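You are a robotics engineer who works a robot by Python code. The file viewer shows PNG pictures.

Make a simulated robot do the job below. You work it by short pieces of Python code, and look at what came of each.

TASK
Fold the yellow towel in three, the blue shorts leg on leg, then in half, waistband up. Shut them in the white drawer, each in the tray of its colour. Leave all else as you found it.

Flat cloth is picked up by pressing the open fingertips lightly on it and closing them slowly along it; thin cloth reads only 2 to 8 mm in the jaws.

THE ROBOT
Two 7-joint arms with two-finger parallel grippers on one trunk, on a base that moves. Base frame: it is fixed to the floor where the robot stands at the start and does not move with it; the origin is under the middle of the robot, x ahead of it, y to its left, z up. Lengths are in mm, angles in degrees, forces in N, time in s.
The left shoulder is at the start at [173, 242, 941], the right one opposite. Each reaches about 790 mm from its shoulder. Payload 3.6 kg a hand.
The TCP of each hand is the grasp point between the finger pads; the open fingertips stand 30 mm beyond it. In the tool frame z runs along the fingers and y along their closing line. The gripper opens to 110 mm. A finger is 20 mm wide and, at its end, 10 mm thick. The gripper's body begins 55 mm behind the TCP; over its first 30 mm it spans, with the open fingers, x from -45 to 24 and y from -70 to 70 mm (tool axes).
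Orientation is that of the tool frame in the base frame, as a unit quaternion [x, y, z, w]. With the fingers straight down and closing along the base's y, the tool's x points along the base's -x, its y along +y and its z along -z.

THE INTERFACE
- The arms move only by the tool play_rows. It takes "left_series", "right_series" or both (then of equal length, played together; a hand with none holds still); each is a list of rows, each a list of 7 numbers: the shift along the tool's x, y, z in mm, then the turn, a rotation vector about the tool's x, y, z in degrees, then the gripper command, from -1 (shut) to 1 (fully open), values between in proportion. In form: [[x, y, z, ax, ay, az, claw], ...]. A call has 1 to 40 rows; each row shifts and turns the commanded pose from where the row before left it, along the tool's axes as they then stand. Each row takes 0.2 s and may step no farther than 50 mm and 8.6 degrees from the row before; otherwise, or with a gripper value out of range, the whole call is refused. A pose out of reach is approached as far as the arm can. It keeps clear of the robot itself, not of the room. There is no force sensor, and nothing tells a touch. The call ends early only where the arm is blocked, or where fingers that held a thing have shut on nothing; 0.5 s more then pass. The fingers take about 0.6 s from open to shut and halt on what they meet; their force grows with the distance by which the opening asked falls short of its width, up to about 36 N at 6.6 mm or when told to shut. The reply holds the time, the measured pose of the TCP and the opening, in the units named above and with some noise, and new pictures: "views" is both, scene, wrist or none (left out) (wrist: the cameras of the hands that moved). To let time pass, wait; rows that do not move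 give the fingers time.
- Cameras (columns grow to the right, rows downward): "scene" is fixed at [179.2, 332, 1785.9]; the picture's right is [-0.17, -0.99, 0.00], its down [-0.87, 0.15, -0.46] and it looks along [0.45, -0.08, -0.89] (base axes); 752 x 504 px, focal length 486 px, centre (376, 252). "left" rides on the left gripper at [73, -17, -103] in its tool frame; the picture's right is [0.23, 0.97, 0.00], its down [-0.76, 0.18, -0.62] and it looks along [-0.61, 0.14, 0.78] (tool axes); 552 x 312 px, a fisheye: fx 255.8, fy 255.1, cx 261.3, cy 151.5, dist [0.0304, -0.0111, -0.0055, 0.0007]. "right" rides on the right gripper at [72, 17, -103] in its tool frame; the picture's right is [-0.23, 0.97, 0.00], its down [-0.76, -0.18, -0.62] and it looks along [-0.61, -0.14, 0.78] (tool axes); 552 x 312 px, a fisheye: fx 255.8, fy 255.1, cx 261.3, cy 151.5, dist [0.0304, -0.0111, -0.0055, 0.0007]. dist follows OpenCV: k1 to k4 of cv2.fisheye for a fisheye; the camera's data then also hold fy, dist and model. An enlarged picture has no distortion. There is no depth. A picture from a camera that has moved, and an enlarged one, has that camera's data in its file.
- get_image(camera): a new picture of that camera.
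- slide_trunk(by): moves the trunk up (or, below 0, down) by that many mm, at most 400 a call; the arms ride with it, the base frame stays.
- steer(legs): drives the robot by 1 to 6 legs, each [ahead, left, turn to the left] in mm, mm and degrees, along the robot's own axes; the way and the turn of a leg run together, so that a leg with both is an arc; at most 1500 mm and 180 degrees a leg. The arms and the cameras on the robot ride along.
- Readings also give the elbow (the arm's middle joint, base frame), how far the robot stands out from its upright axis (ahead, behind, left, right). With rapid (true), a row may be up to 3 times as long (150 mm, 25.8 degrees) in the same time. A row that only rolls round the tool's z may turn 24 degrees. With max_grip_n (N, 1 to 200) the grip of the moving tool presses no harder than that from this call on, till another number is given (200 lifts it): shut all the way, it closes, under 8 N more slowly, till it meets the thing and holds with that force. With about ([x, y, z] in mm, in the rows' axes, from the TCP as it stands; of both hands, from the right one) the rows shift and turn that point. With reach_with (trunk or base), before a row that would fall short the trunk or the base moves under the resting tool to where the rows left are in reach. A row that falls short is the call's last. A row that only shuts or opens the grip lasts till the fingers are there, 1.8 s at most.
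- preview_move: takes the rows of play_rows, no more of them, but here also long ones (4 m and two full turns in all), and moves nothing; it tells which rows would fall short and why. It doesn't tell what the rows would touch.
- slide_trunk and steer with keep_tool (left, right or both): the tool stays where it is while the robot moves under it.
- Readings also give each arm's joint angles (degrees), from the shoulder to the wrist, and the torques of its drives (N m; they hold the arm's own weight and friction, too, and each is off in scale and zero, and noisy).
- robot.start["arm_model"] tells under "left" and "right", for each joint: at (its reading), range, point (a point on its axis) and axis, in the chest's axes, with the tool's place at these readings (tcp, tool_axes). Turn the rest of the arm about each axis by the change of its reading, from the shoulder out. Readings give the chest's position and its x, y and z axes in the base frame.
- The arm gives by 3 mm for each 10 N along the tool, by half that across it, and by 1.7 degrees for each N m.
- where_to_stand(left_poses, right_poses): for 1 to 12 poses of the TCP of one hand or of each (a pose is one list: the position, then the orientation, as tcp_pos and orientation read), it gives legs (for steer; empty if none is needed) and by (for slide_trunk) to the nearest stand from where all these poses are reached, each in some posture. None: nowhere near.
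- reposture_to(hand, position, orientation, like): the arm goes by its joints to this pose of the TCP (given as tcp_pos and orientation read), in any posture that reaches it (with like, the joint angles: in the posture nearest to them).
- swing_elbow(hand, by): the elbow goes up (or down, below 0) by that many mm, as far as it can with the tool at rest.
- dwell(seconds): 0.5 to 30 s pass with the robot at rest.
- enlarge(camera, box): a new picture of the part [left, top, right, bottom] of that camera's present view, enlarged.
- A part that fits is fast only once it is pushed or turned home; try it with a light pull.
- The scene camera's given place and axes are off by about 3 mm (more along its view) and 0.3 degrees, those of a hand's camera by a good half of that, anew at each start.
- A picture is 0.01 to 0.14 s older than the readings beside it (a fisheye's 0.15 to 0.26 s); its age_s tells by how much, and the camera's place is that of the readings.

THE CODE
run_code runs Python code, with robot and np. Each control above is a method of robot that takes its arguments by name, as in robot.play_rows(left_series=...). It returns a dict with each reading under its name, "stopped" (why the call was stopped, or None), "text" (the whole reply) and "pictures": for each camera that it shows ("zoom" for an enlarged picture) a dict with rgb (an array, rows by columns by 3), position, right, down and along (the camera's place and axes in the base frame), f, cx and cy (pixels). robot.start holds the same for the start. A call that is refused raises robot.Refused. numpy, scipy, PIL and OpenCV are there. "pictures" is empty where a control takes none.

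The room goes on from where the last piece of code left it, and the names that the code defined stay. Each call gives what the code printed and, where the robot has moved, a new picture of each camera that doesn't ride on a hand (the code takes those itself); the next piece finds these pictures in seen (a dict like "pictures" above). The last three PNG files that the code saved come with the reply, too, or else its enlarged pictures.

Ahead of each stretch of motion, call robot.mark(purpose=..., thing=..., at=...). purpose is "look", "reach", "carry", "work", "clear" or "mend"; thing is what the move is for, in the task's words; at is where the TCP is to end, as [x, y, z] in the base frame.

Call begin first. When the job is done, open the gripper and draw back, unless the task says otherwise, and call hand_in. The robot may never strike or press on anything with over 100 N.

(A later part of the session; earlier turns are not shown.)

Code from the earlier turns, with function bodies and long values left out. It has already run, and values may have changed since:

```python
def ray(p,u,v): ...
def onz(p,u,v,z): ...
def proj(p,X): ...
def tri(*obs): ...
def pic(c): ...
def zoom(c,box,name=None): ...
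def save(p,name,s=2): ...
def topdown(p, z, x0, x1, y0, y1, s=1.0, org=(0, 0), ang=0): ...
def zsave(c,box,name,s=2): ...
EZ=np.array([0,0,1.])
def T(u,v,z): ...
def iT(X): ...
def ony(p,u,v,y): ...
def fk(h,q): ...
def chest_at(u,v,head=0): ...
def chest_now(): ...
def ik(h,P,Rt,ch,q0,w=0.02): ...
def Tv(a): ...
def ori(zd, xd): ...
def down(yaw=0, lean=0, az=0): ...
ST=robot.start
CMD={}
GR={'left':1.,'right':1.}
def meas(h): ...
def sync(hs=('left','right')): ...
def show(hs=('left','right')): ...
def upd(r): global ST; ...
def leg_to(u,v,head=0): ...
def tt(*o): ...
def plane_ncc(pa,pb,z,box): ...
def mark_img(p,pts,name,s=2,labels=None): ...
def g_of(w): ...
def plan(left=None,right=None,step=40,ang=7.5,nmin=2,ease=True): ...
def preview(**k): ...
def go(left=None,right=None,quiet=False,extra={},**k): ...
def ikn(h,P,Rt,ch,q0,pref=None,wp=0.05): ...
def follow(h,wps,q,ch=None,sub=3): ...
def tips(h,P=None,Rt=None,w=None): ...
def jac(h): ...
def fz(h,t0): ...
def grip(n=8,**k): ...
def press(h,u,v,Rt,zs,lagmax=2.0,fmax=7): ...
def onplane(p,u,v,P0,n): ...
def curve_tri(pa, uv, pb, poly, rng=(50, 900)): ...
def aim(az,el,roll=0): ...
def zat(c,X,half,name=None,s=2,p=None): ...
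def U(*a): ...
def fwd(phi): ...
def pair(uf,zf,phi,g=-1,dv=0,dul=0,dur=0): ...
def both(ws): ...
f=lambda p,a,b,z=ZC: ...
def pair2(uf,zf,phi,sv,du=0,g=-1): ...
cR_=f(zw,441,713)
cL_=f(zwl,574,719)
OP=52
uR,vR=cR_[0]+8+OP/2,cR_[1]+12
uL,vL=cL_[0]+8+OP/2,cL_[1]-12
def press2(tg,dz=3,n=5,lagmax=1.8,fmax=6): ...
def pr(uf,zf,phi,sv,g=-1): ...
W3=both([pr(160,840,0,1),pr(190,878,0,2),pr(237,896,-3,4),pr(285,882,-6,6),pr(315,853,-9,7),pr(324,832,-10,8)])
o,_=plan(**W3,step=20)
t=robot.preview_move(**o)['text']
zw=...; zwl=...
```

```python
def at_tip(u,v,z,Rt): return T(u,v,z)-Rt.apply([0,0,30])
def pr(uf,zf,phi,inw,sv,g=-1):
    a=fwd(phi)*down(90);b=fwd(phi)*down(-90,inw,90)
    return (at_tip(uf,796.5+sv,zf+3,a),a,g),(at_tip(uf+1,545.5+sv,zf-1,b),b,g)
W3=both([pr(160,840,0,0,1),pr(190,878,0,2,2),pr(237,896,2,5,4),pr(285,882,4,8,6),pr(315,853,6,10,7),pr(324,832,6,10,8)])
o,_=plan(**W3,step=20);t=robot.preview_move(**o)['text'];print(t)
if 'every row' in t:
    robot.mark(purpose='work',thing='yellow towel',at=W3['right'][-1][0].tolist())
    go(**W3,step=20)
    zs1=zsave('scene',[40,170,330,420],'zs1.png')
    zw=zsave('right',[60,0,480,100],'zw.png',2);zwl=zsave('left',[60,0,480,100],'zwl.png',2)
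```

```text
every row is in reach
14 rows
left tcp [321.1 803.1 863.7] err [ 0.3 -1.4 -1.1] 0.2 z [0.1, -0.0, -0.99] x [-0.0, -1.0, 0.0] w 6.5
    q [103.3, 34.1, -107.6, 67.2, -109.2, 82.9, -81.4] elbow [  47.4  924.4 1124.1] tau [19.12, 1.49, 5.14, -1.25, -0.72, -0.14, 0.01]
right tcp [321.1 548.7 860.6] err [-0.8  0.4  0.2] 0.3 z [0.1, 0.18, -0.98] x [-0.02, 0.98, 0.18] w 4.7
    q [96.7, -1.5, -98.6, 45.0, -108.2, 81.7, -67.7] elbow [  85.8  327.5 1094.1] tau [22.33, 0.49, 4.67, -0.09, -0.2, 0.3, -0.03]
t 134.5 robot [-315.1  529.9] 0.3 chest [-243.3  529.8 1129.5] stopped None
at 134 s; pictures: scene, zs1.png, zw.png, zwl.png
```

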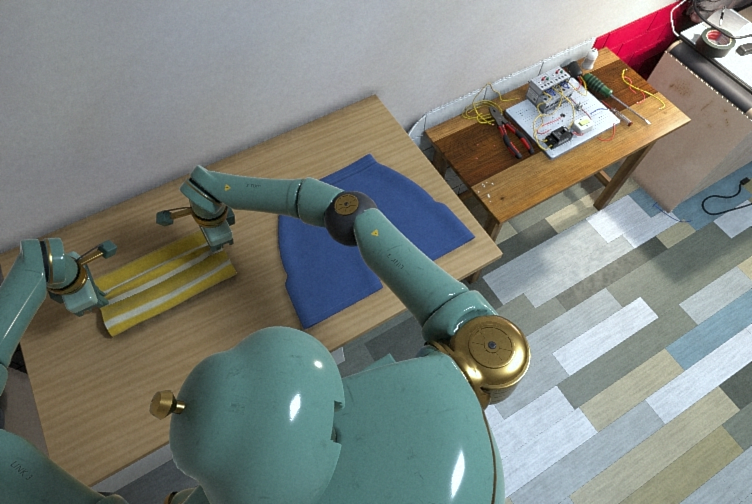

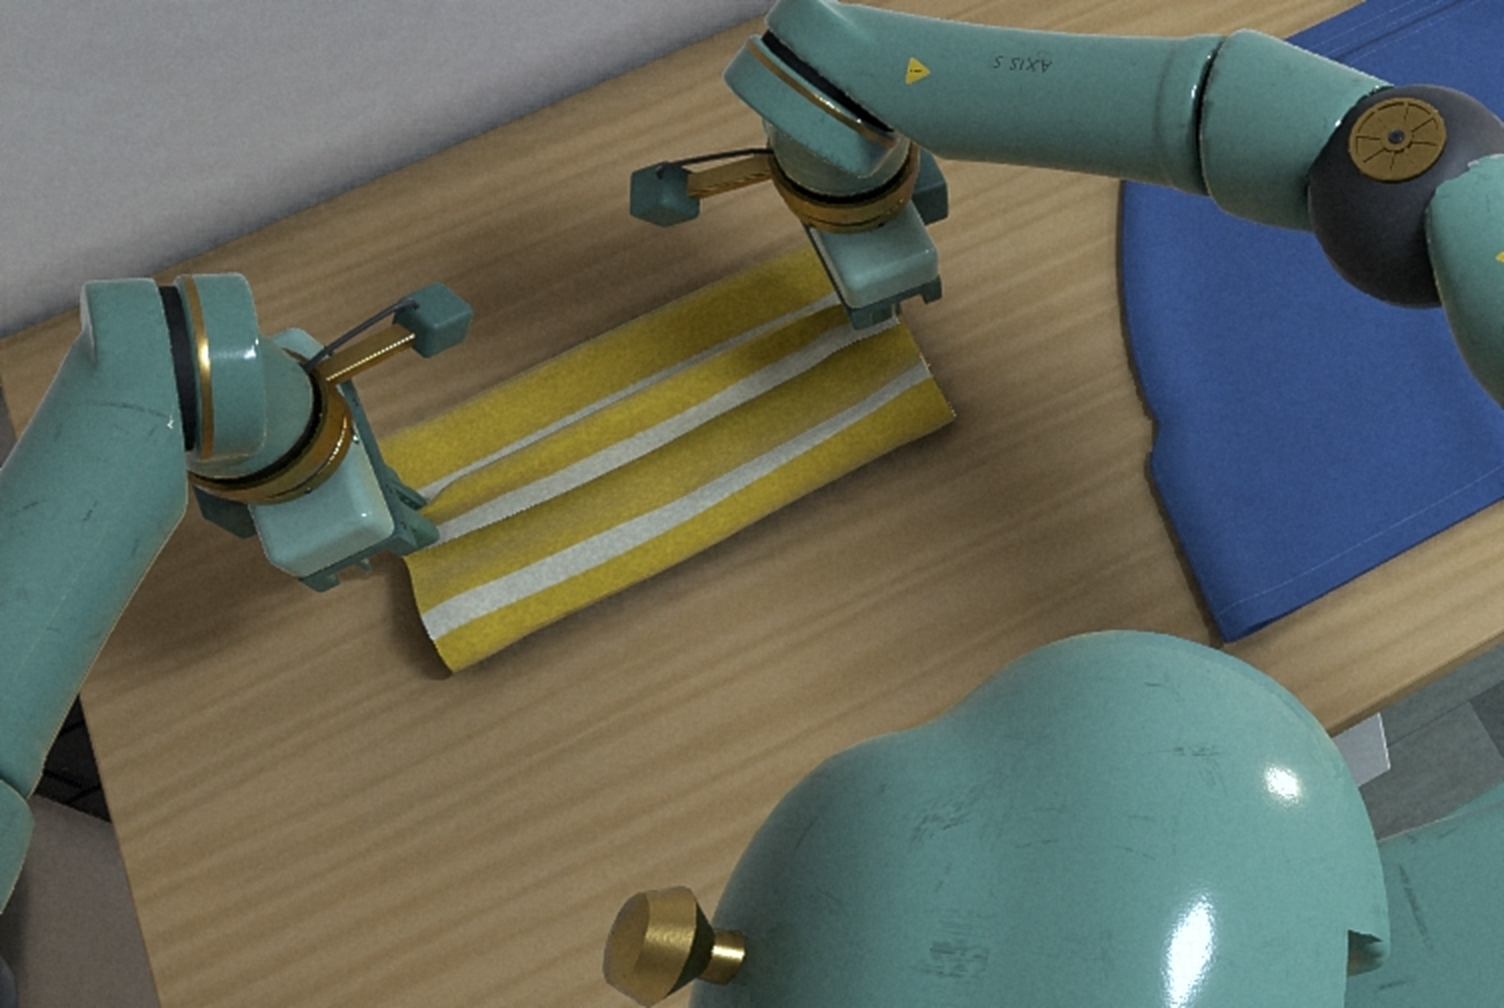

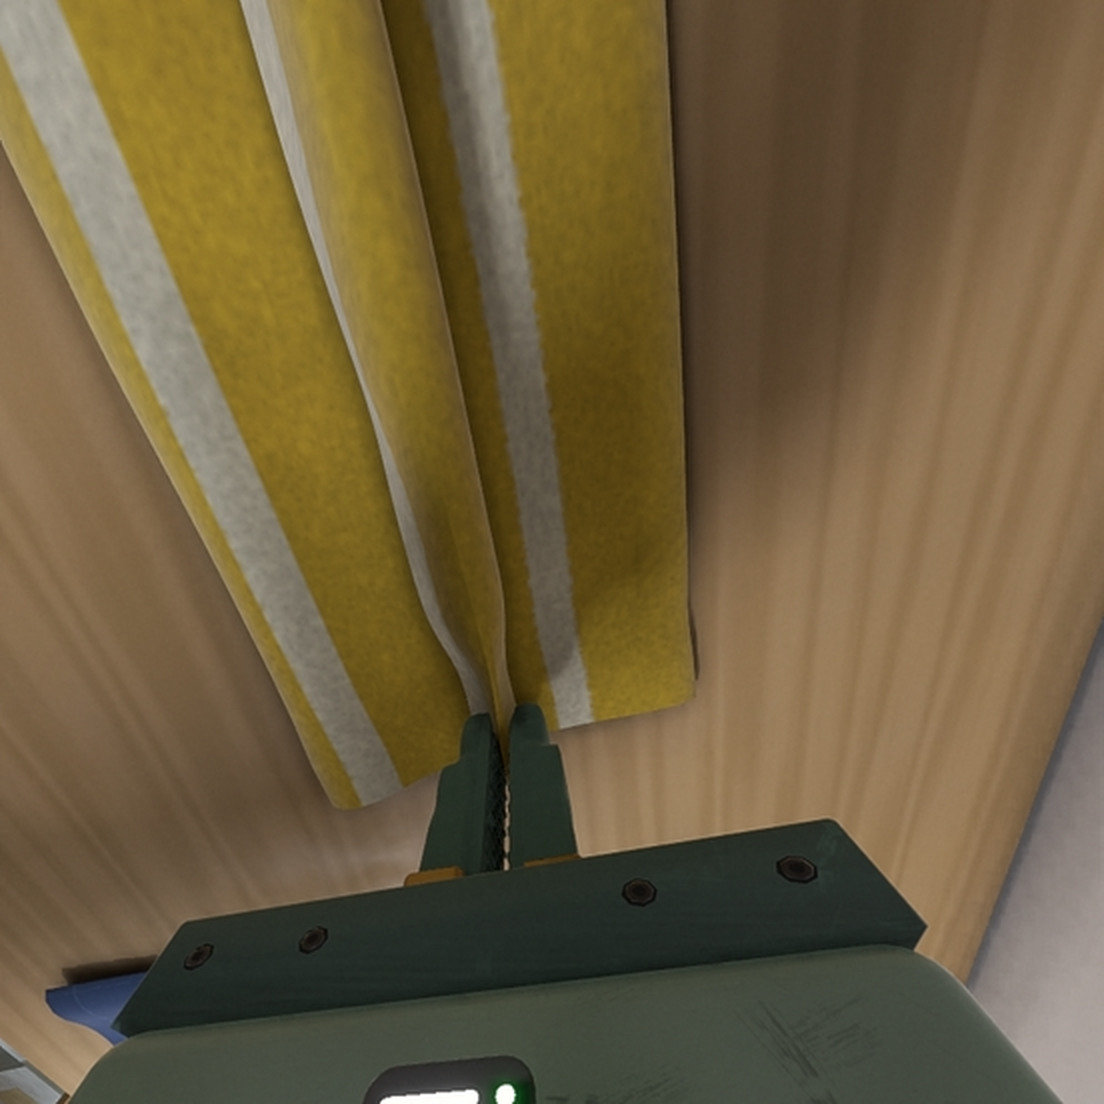

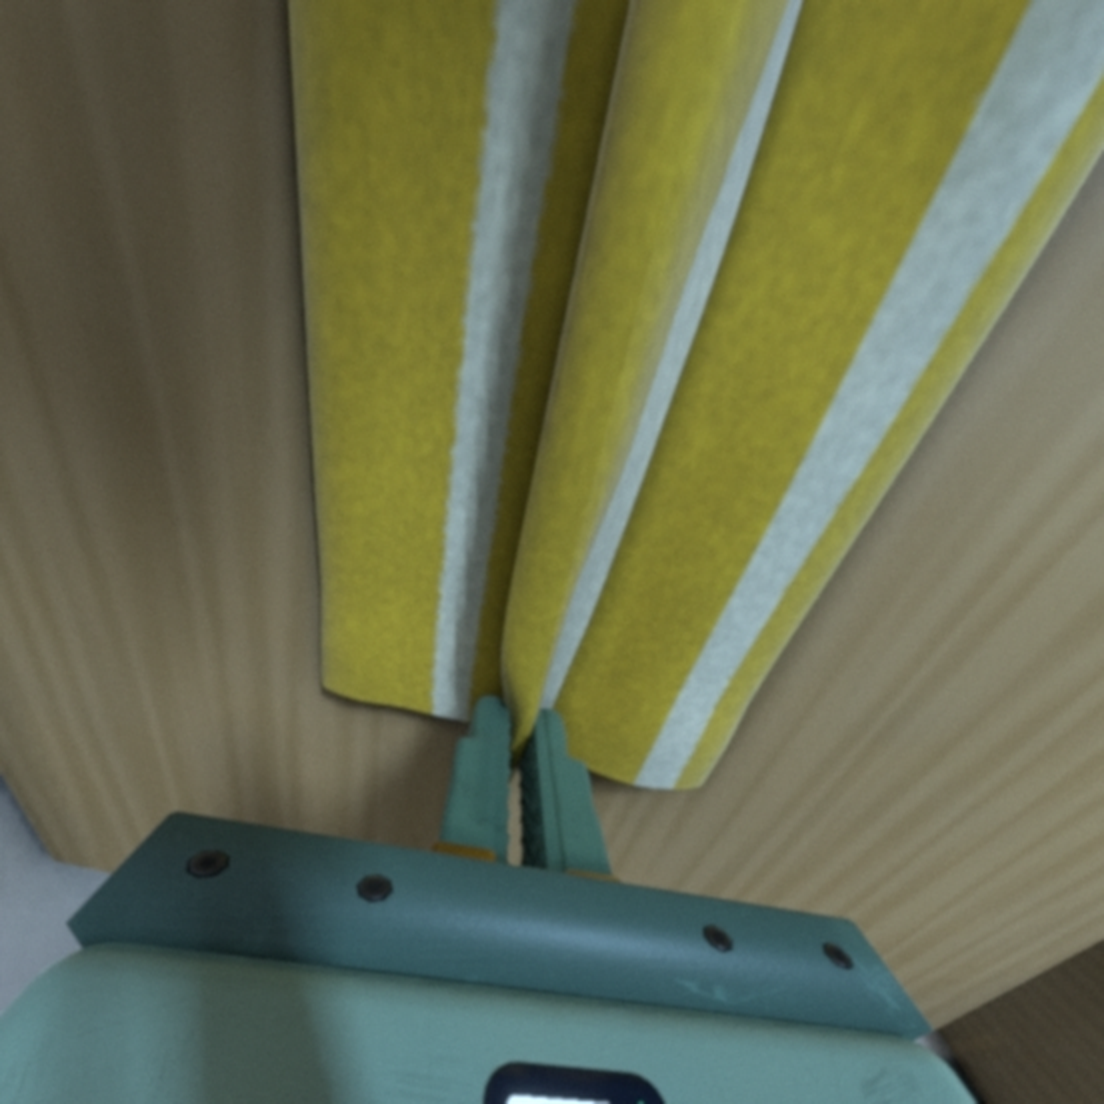

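```python
print('near crease scene',f(zs1,453,671,813),f(zs1,700,552,811),f(zs1,954,416,813))
print('S3 scene L',f(zs1,434,641,822),f(zs1,423,614,824),'mid',f(zs1,700,505,820),f(zs1,692,484,822),'R',f(zs1,931,372,822),f(zs1,922,358,824))
print('left cam: crease',f(zwl,703,787,815),'S3',f(zwl,676,789,822),f(zwl,636,785,824),'far crease',f(zwl,323,688,815))
print('right cam: crease',f(zw,330,802,815),'S3',f(zw,358,806,822),f(zw,403,786,824),'far crease',f(zw,694,695,815))
```

```text
near crease scene [243.6 825.9] [243.  694.7] [247.5 547.3]
S3 scene L [259.3 826.7] [275.3 826.8] mid [263.5 683.9] [276.  683.1] R [273.6 547.4] [282.9 548.3]
left cam: crease [241.5 817. ] S3 [254.6 817. ] [270.8 818.5] far crease [397.6 816.4]
right cam: crease [245.6 536.8] S3 [258.7 535.3] [279.  539.9] far crease [394.4 545.1]
at 134 s; pictures: none, as the robot has not moved
```

```python
robot.mark(purpose='clear',thing='yellow towel',at=T(300,535,950).tolist())
ws={}
for h,sv in (('left',1),('right',-1)):
    P,Rt=CMD[h];ws[h]=[(P+Tv([5,0,10]),Rt,g_of(45)),(P+Tv([4,0,40]),Rt,g_of(60)),(P+Tv([-20,0,90]),Rt,g_of(60))]
go(**ws,step=15)
zs1=zsave('scene',[40,170,330,420],'zs1.png')
zw=zsave('right',[60,0,480,100],'zw.png',2);zwl=zsave('left',[60,0,480,100],'zwl.png',2)
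```

```text
8 rows
left tcp [300.3 802.8 955. ] err [-0.5 -1.7  0.2] 0.2 z [0.1, -0.0, -0.99] x [-0.0, -1.0, -0.0] w 60.1
    q [114.7, 38.5, -108.3, 76.5, -109.0, 93.1, -82.0] elbow [  30.6  944.6 1174.8] tau [17.72, -1.11, 6.31, -1.35, -0.08, -0.09, 0.02]
right tcp [301.6 548.5 950.9] err [-0.4  0.2  0.5] 0.1 z [0.1, 0.17, -0.98] x [-0.02, 0.98, 0.17] w 59.5
    q [107.0, 3.5, -97.5, 57.7, -106.9, 89.4, -63.2] elbow [  89.   299.3 1150. ] tau [21.75, 0.33, 6.26, 0.07, 0.13, 0.12, 0.01]
t 137.3 robot [-315.1  529.9] 0.3 chest [-243.5  529.8 1129.5] stopped None
at 137 s; pictures: scene, zs1.png, zw.png, zwl.png
```

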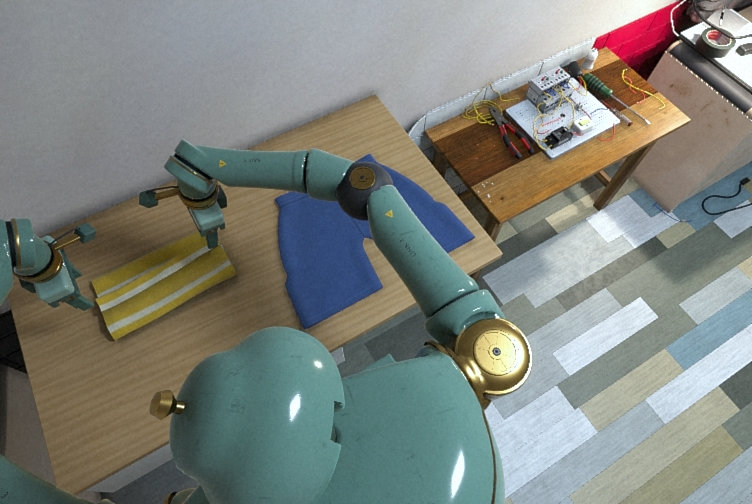

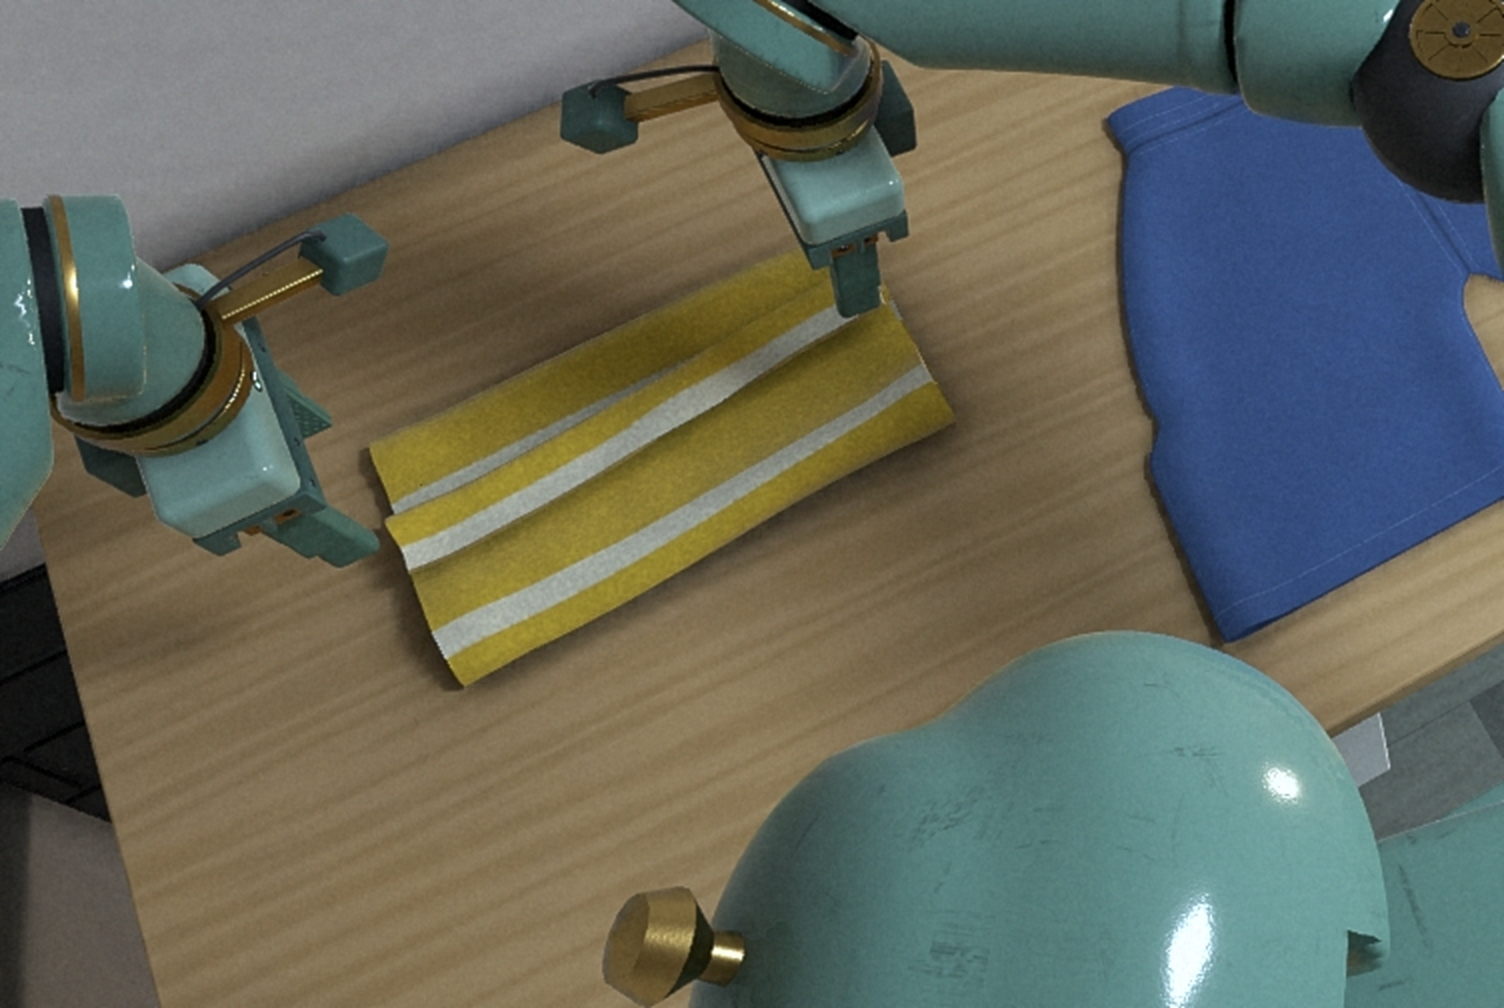

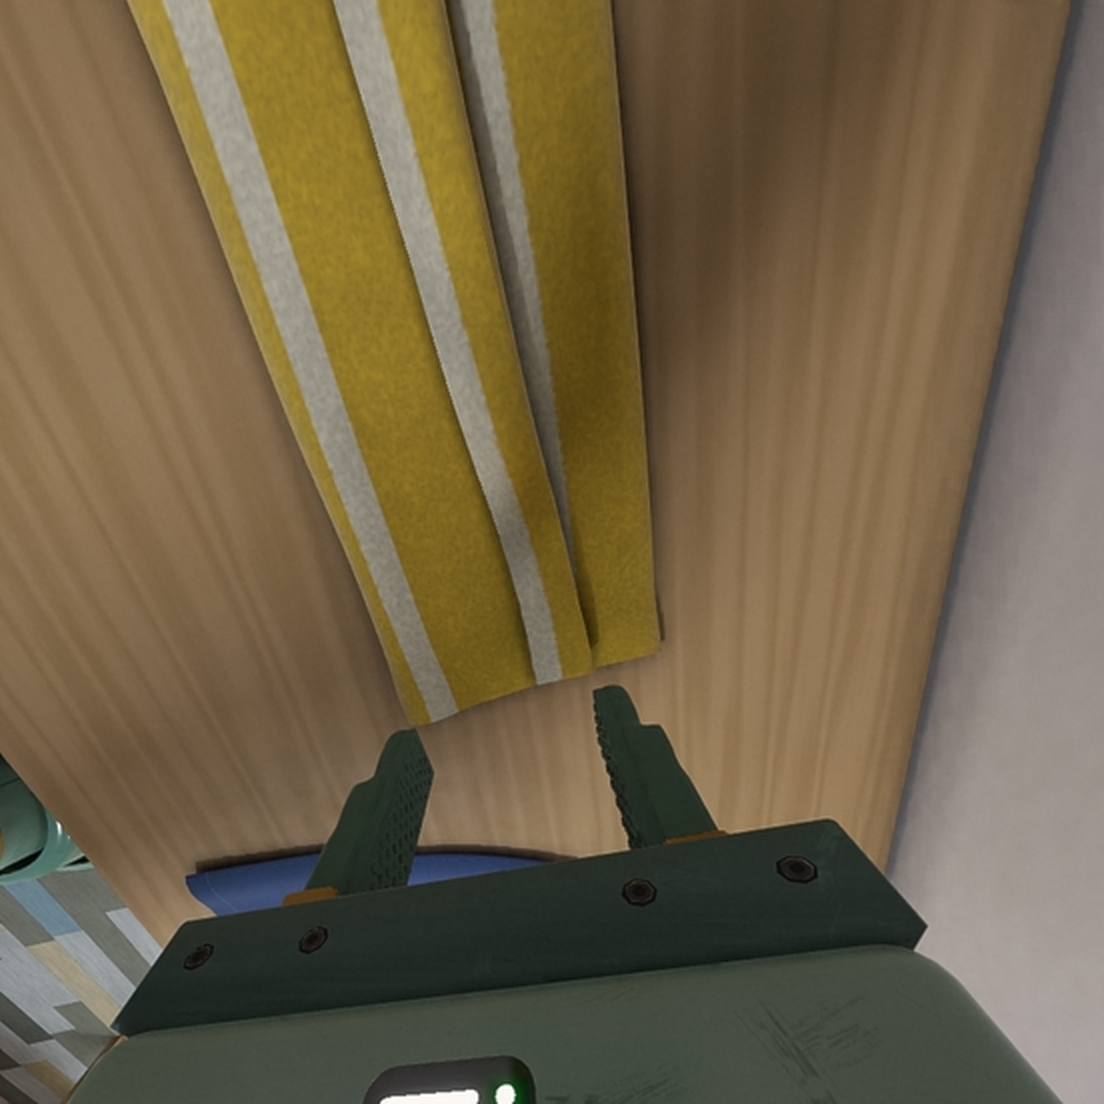

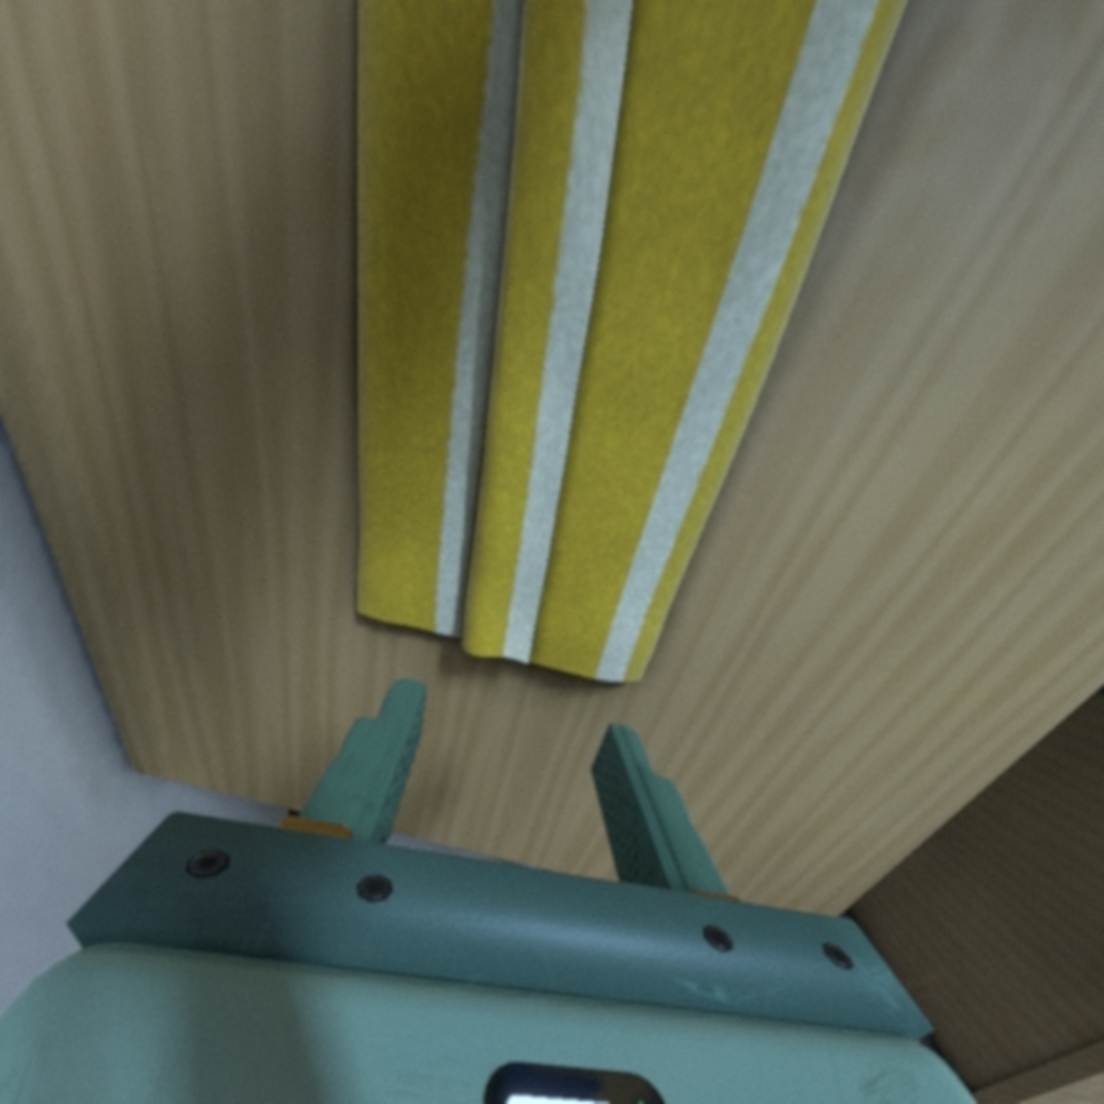

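```python
def f3(p,a,b,z): return iT(onz(p,a/2,b/2,z))
for z in (815,822,829):
    print(z,'L hem',f(zwl,529,663,z),f(zs1,411,570,z),'apex',f(zwl,463,645,z),'R hem',f(zw,537,685,z),'apex',f(zw,593,672,z),'mid hem',f(zw,335,0,z),f(zwl,633,0,z))
a=zat('left',T(320,815,822),45,'a1.png');b=zat('right',T(335,540,822),45,'a2.png');c=zat('scene',T(330,545,820),20,'a3.png')
```

```text
815 L hem [299.8 819. ] [307.9 828.3] apex [338.1 818.7] R hem [323.8 541. ] apex [356.4 540.6] mid hem [302.5 775.5] [319.4 622.7]
822 L hem [300.  816.4] [303.6 826. ] apex [337.2 816.2] R hem [323.3 542.6] apex [355.  542.3] mid hem [302.6 770.7] [319.  625.8]
829 L hem [300.2 813.9] [299.2 823.8] apex [336.3 813.7] R hem [322.8 544.3] apex [353.6 544. ] mid hem [302.7 765.8] [318.6 628.9]
at 137 s; pictures: a1.png, a2.png, a3.png
```

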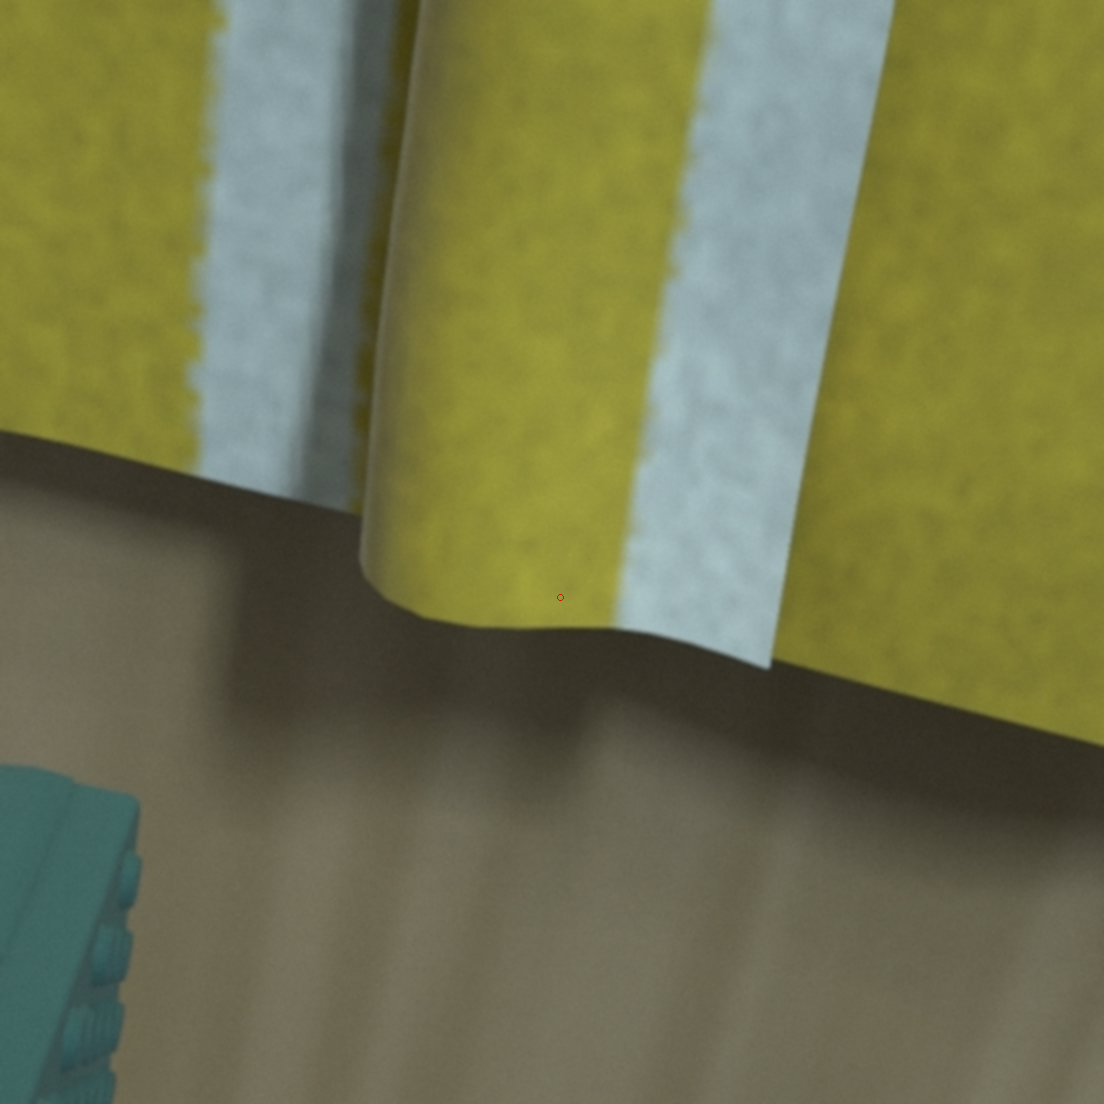

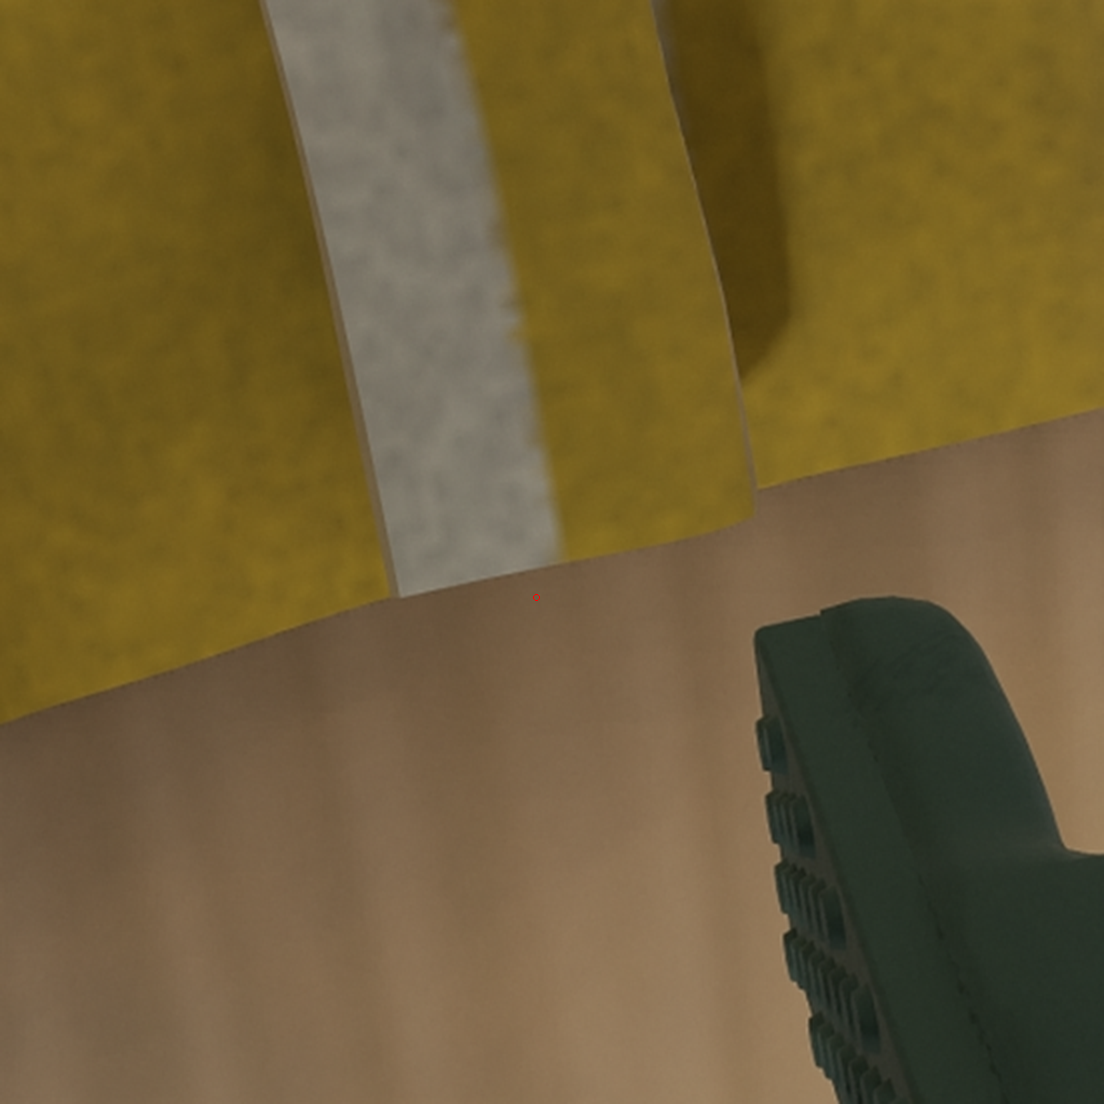

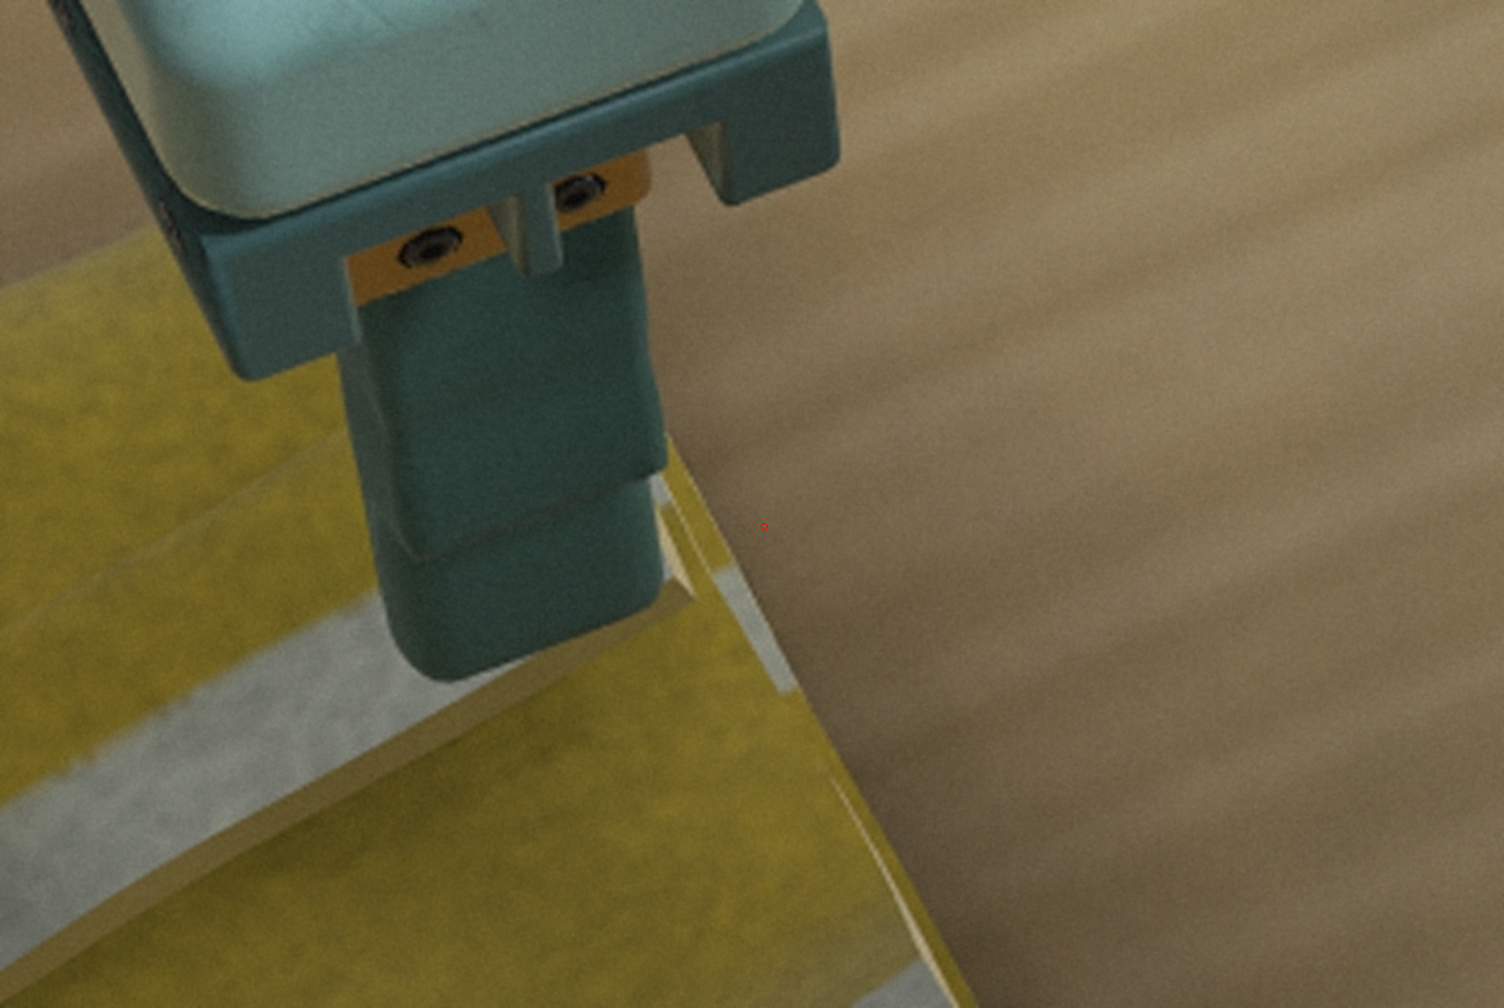

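```python
robot.mark(purpose='mend',thing='yellow towel',at=T(335,562,850).tolist())
r=upd(robot.slide_trunk(by=-180,keep_tool='both'));show()
GP=70
def nearpad(h,u,v,z,phi=12):
    Rt=fwd(phi)*down(90 if h=='left' else -90);s=1 if h=='left' else -1
    return (T(u,v,z)-Rt.apply([0,s*GP/2,30]),Rt,g_of(GP))
Wd=dict(left=[nearpad('left',284,792,860),nearpad('left',285,792,819.5)],right=[nearpad('right',304,563,856),nearpad('right',305,563,815.5)])
Ws=dict(left=[nearpad('left',325,792,819.5),nearpad('left',356,792,826)],right=[nearpad('right',345,563,815.5),nearpad('right',372,563,822)])
preview(left=Wd['left']+Ws['left'],right=Wd['right']+Ws['right'],step=20)
```

```text
left tcp [301.4 802.7 954.7] err [ 0.5 -1.8 -0.1] 0.2 z [0.1, 0.0, -0.99] x [-0.0, -1.0, -0.0] w 60.1
    q [151.7, 44.0, -107.3, 87.6, -108.3, 117.6, -88.7] elbow [  52.6  969.4 1081.9] tau [14.79, -4.45, 6.07, -2.17, -0.09, 0.0, -0.05]
right tcp [302.4 548.6 951. ] err [0.4 0.4 0.6] 0.1 z [0.1, 0.17, -0.98] x [-0.02, 0.98, 0.17] w 59.5
    q [139.1, 8.7, -89.3, 71.6, -104.8, 109.0, -60.2] elbow [ 140.6  271.3 1071. ] tau [19.39, 1.14, 6.35, -1.68, 0.09, 0.18, -0.05]
t 140.6 robot [-315.1  529.9] 0.3 chest [-163.2  530.4  952.1] stopped None
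11 rows
every row is in reach
at 141 s; pictures: scene
```

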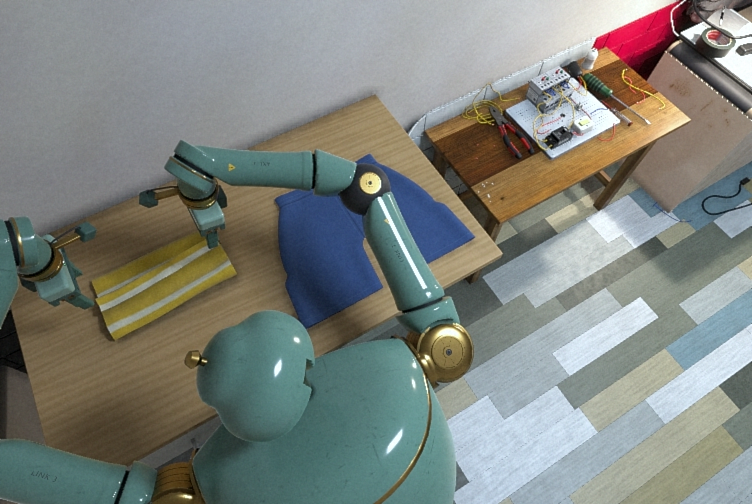

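```python
go(**Wd,step=22)
a=zsave('left',[150,10,390,200],'a1.png');b=zsave('right',[150,10,390,200],'a2.png')
```

```text
6 rows
left tcp [313.2 790.5 855.6] err [ 0.2 -1.5 -0.5] 0.1 z [0.21, -0.0, -0.98] x [-0.0, -1.0, 0.0] w 71.0
    q [138.8, 48.8, -104.2, 99.6, -114.1, 100.2, -71.7] elbow [  62.2  989.4 1028.1] tau [14.01, -3.38, 6.48, -1.53, -0.27, -0.25, -0.03]
right tcp [333.3 563.3 853.1] err [0.3 0.3 1. ] 0.3 z [0.2, 0.0, -0.98] x [-0.0, 1.0, 0.0] w 70.7
    q [132.8, 1.7, -98.3, 69.5, -113.4, 101.9, -54.7] elbow [ 153.7  309.1 1033.9] tau [20.13, 1.5, 6.39, -0.94, -0.13, 0.19, 0.03]
t 143.0 robot [-315.1  529.9] 0.3 chest [-163.6  530.5  952.2] stopped None
at 143 s; pictures: scene, a1.png, a2.png
```

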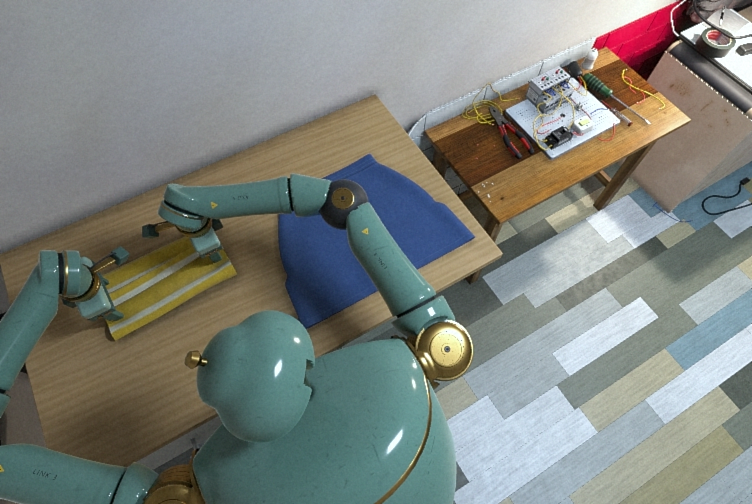

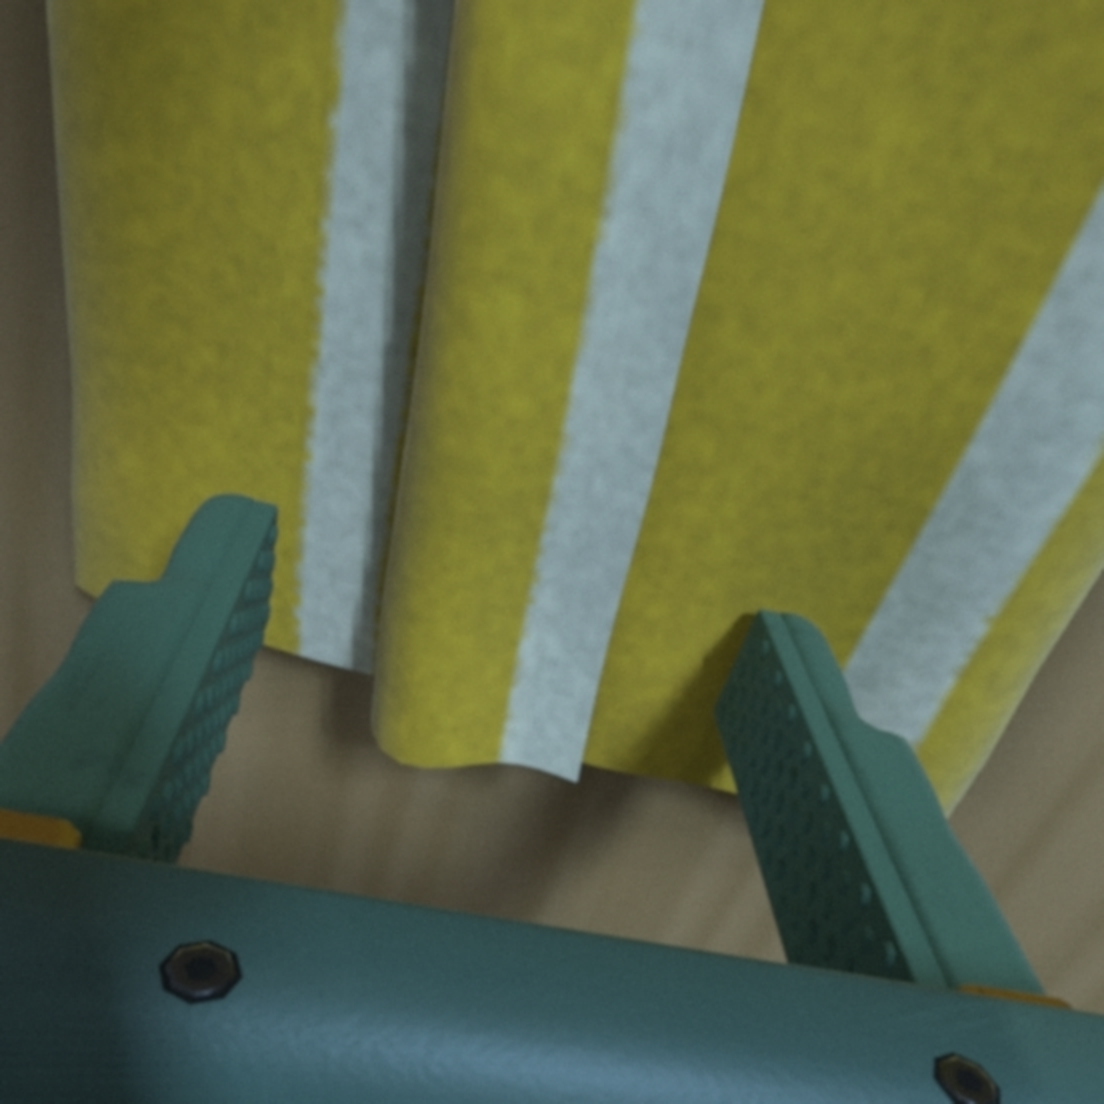

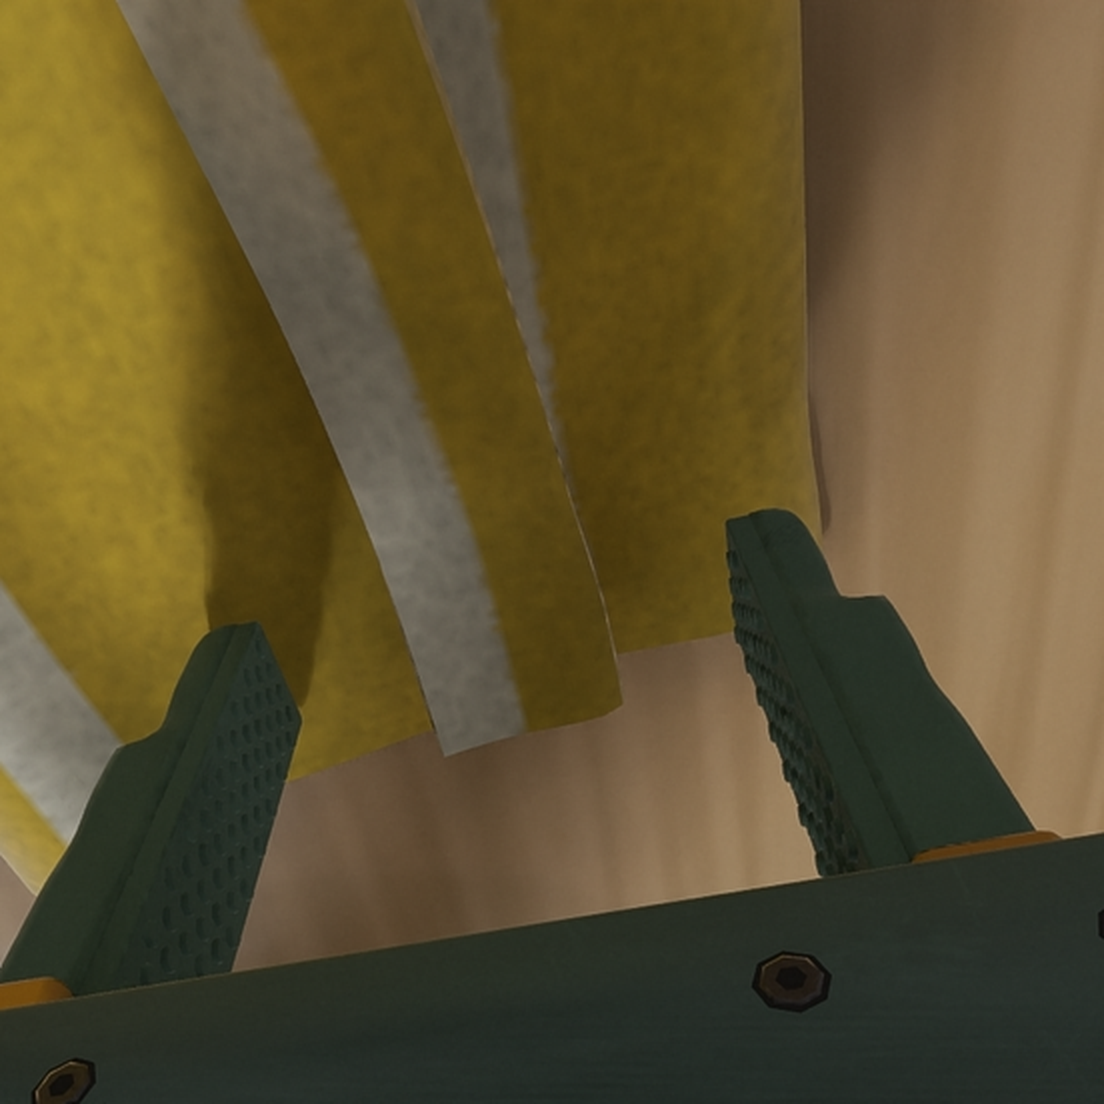

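```python
go(**Ws,step=10)
a=zsave('left',[150,10,390,200],'a1.png');b=zsave('right',[150,10,390,200],'a2.png')
zs1=zsave('scene',[60,190,280,370],'zs1.png')
```

```text
9 rows
left tcp [383.6 790.9 861.5] err [-0.4 -1.1 -1.1] 0.2 z [0.21, -0.0, -0.98] x [-0.0, -1.0, 0.0] w 69.1
    q [135.9, 38.5, -104.4, 78.3, -111.7, 99.3, -82.4] elbow [  99.4  945.5 1030. ] tau [17.18, -1.81, 6.55, -1.65, -0.18, -0.24, -0.03]
right tcp [399.6 563.9 859.4] err [-0.4  0.9  0.8] 0.3 z [0.2, 0.0, -0.98] x [-0.0, 1.0, 0.0] w 70.7
    q [130.7, -9.1, -101.2, 39.8, -110.7, 102.9, -74.0] elbow [ 147.9  367.9 1020.1] tau [21.6, 1.92, 4.46, -0.97, -0.1, 0.09, 0.01]
t 145.8 robot [-315.   529.9] 0.3 chest [-163.4  530.5  952.1] stopped None
at 146 s; pictures: scene, a1.png, a2.png, zs1.png
```

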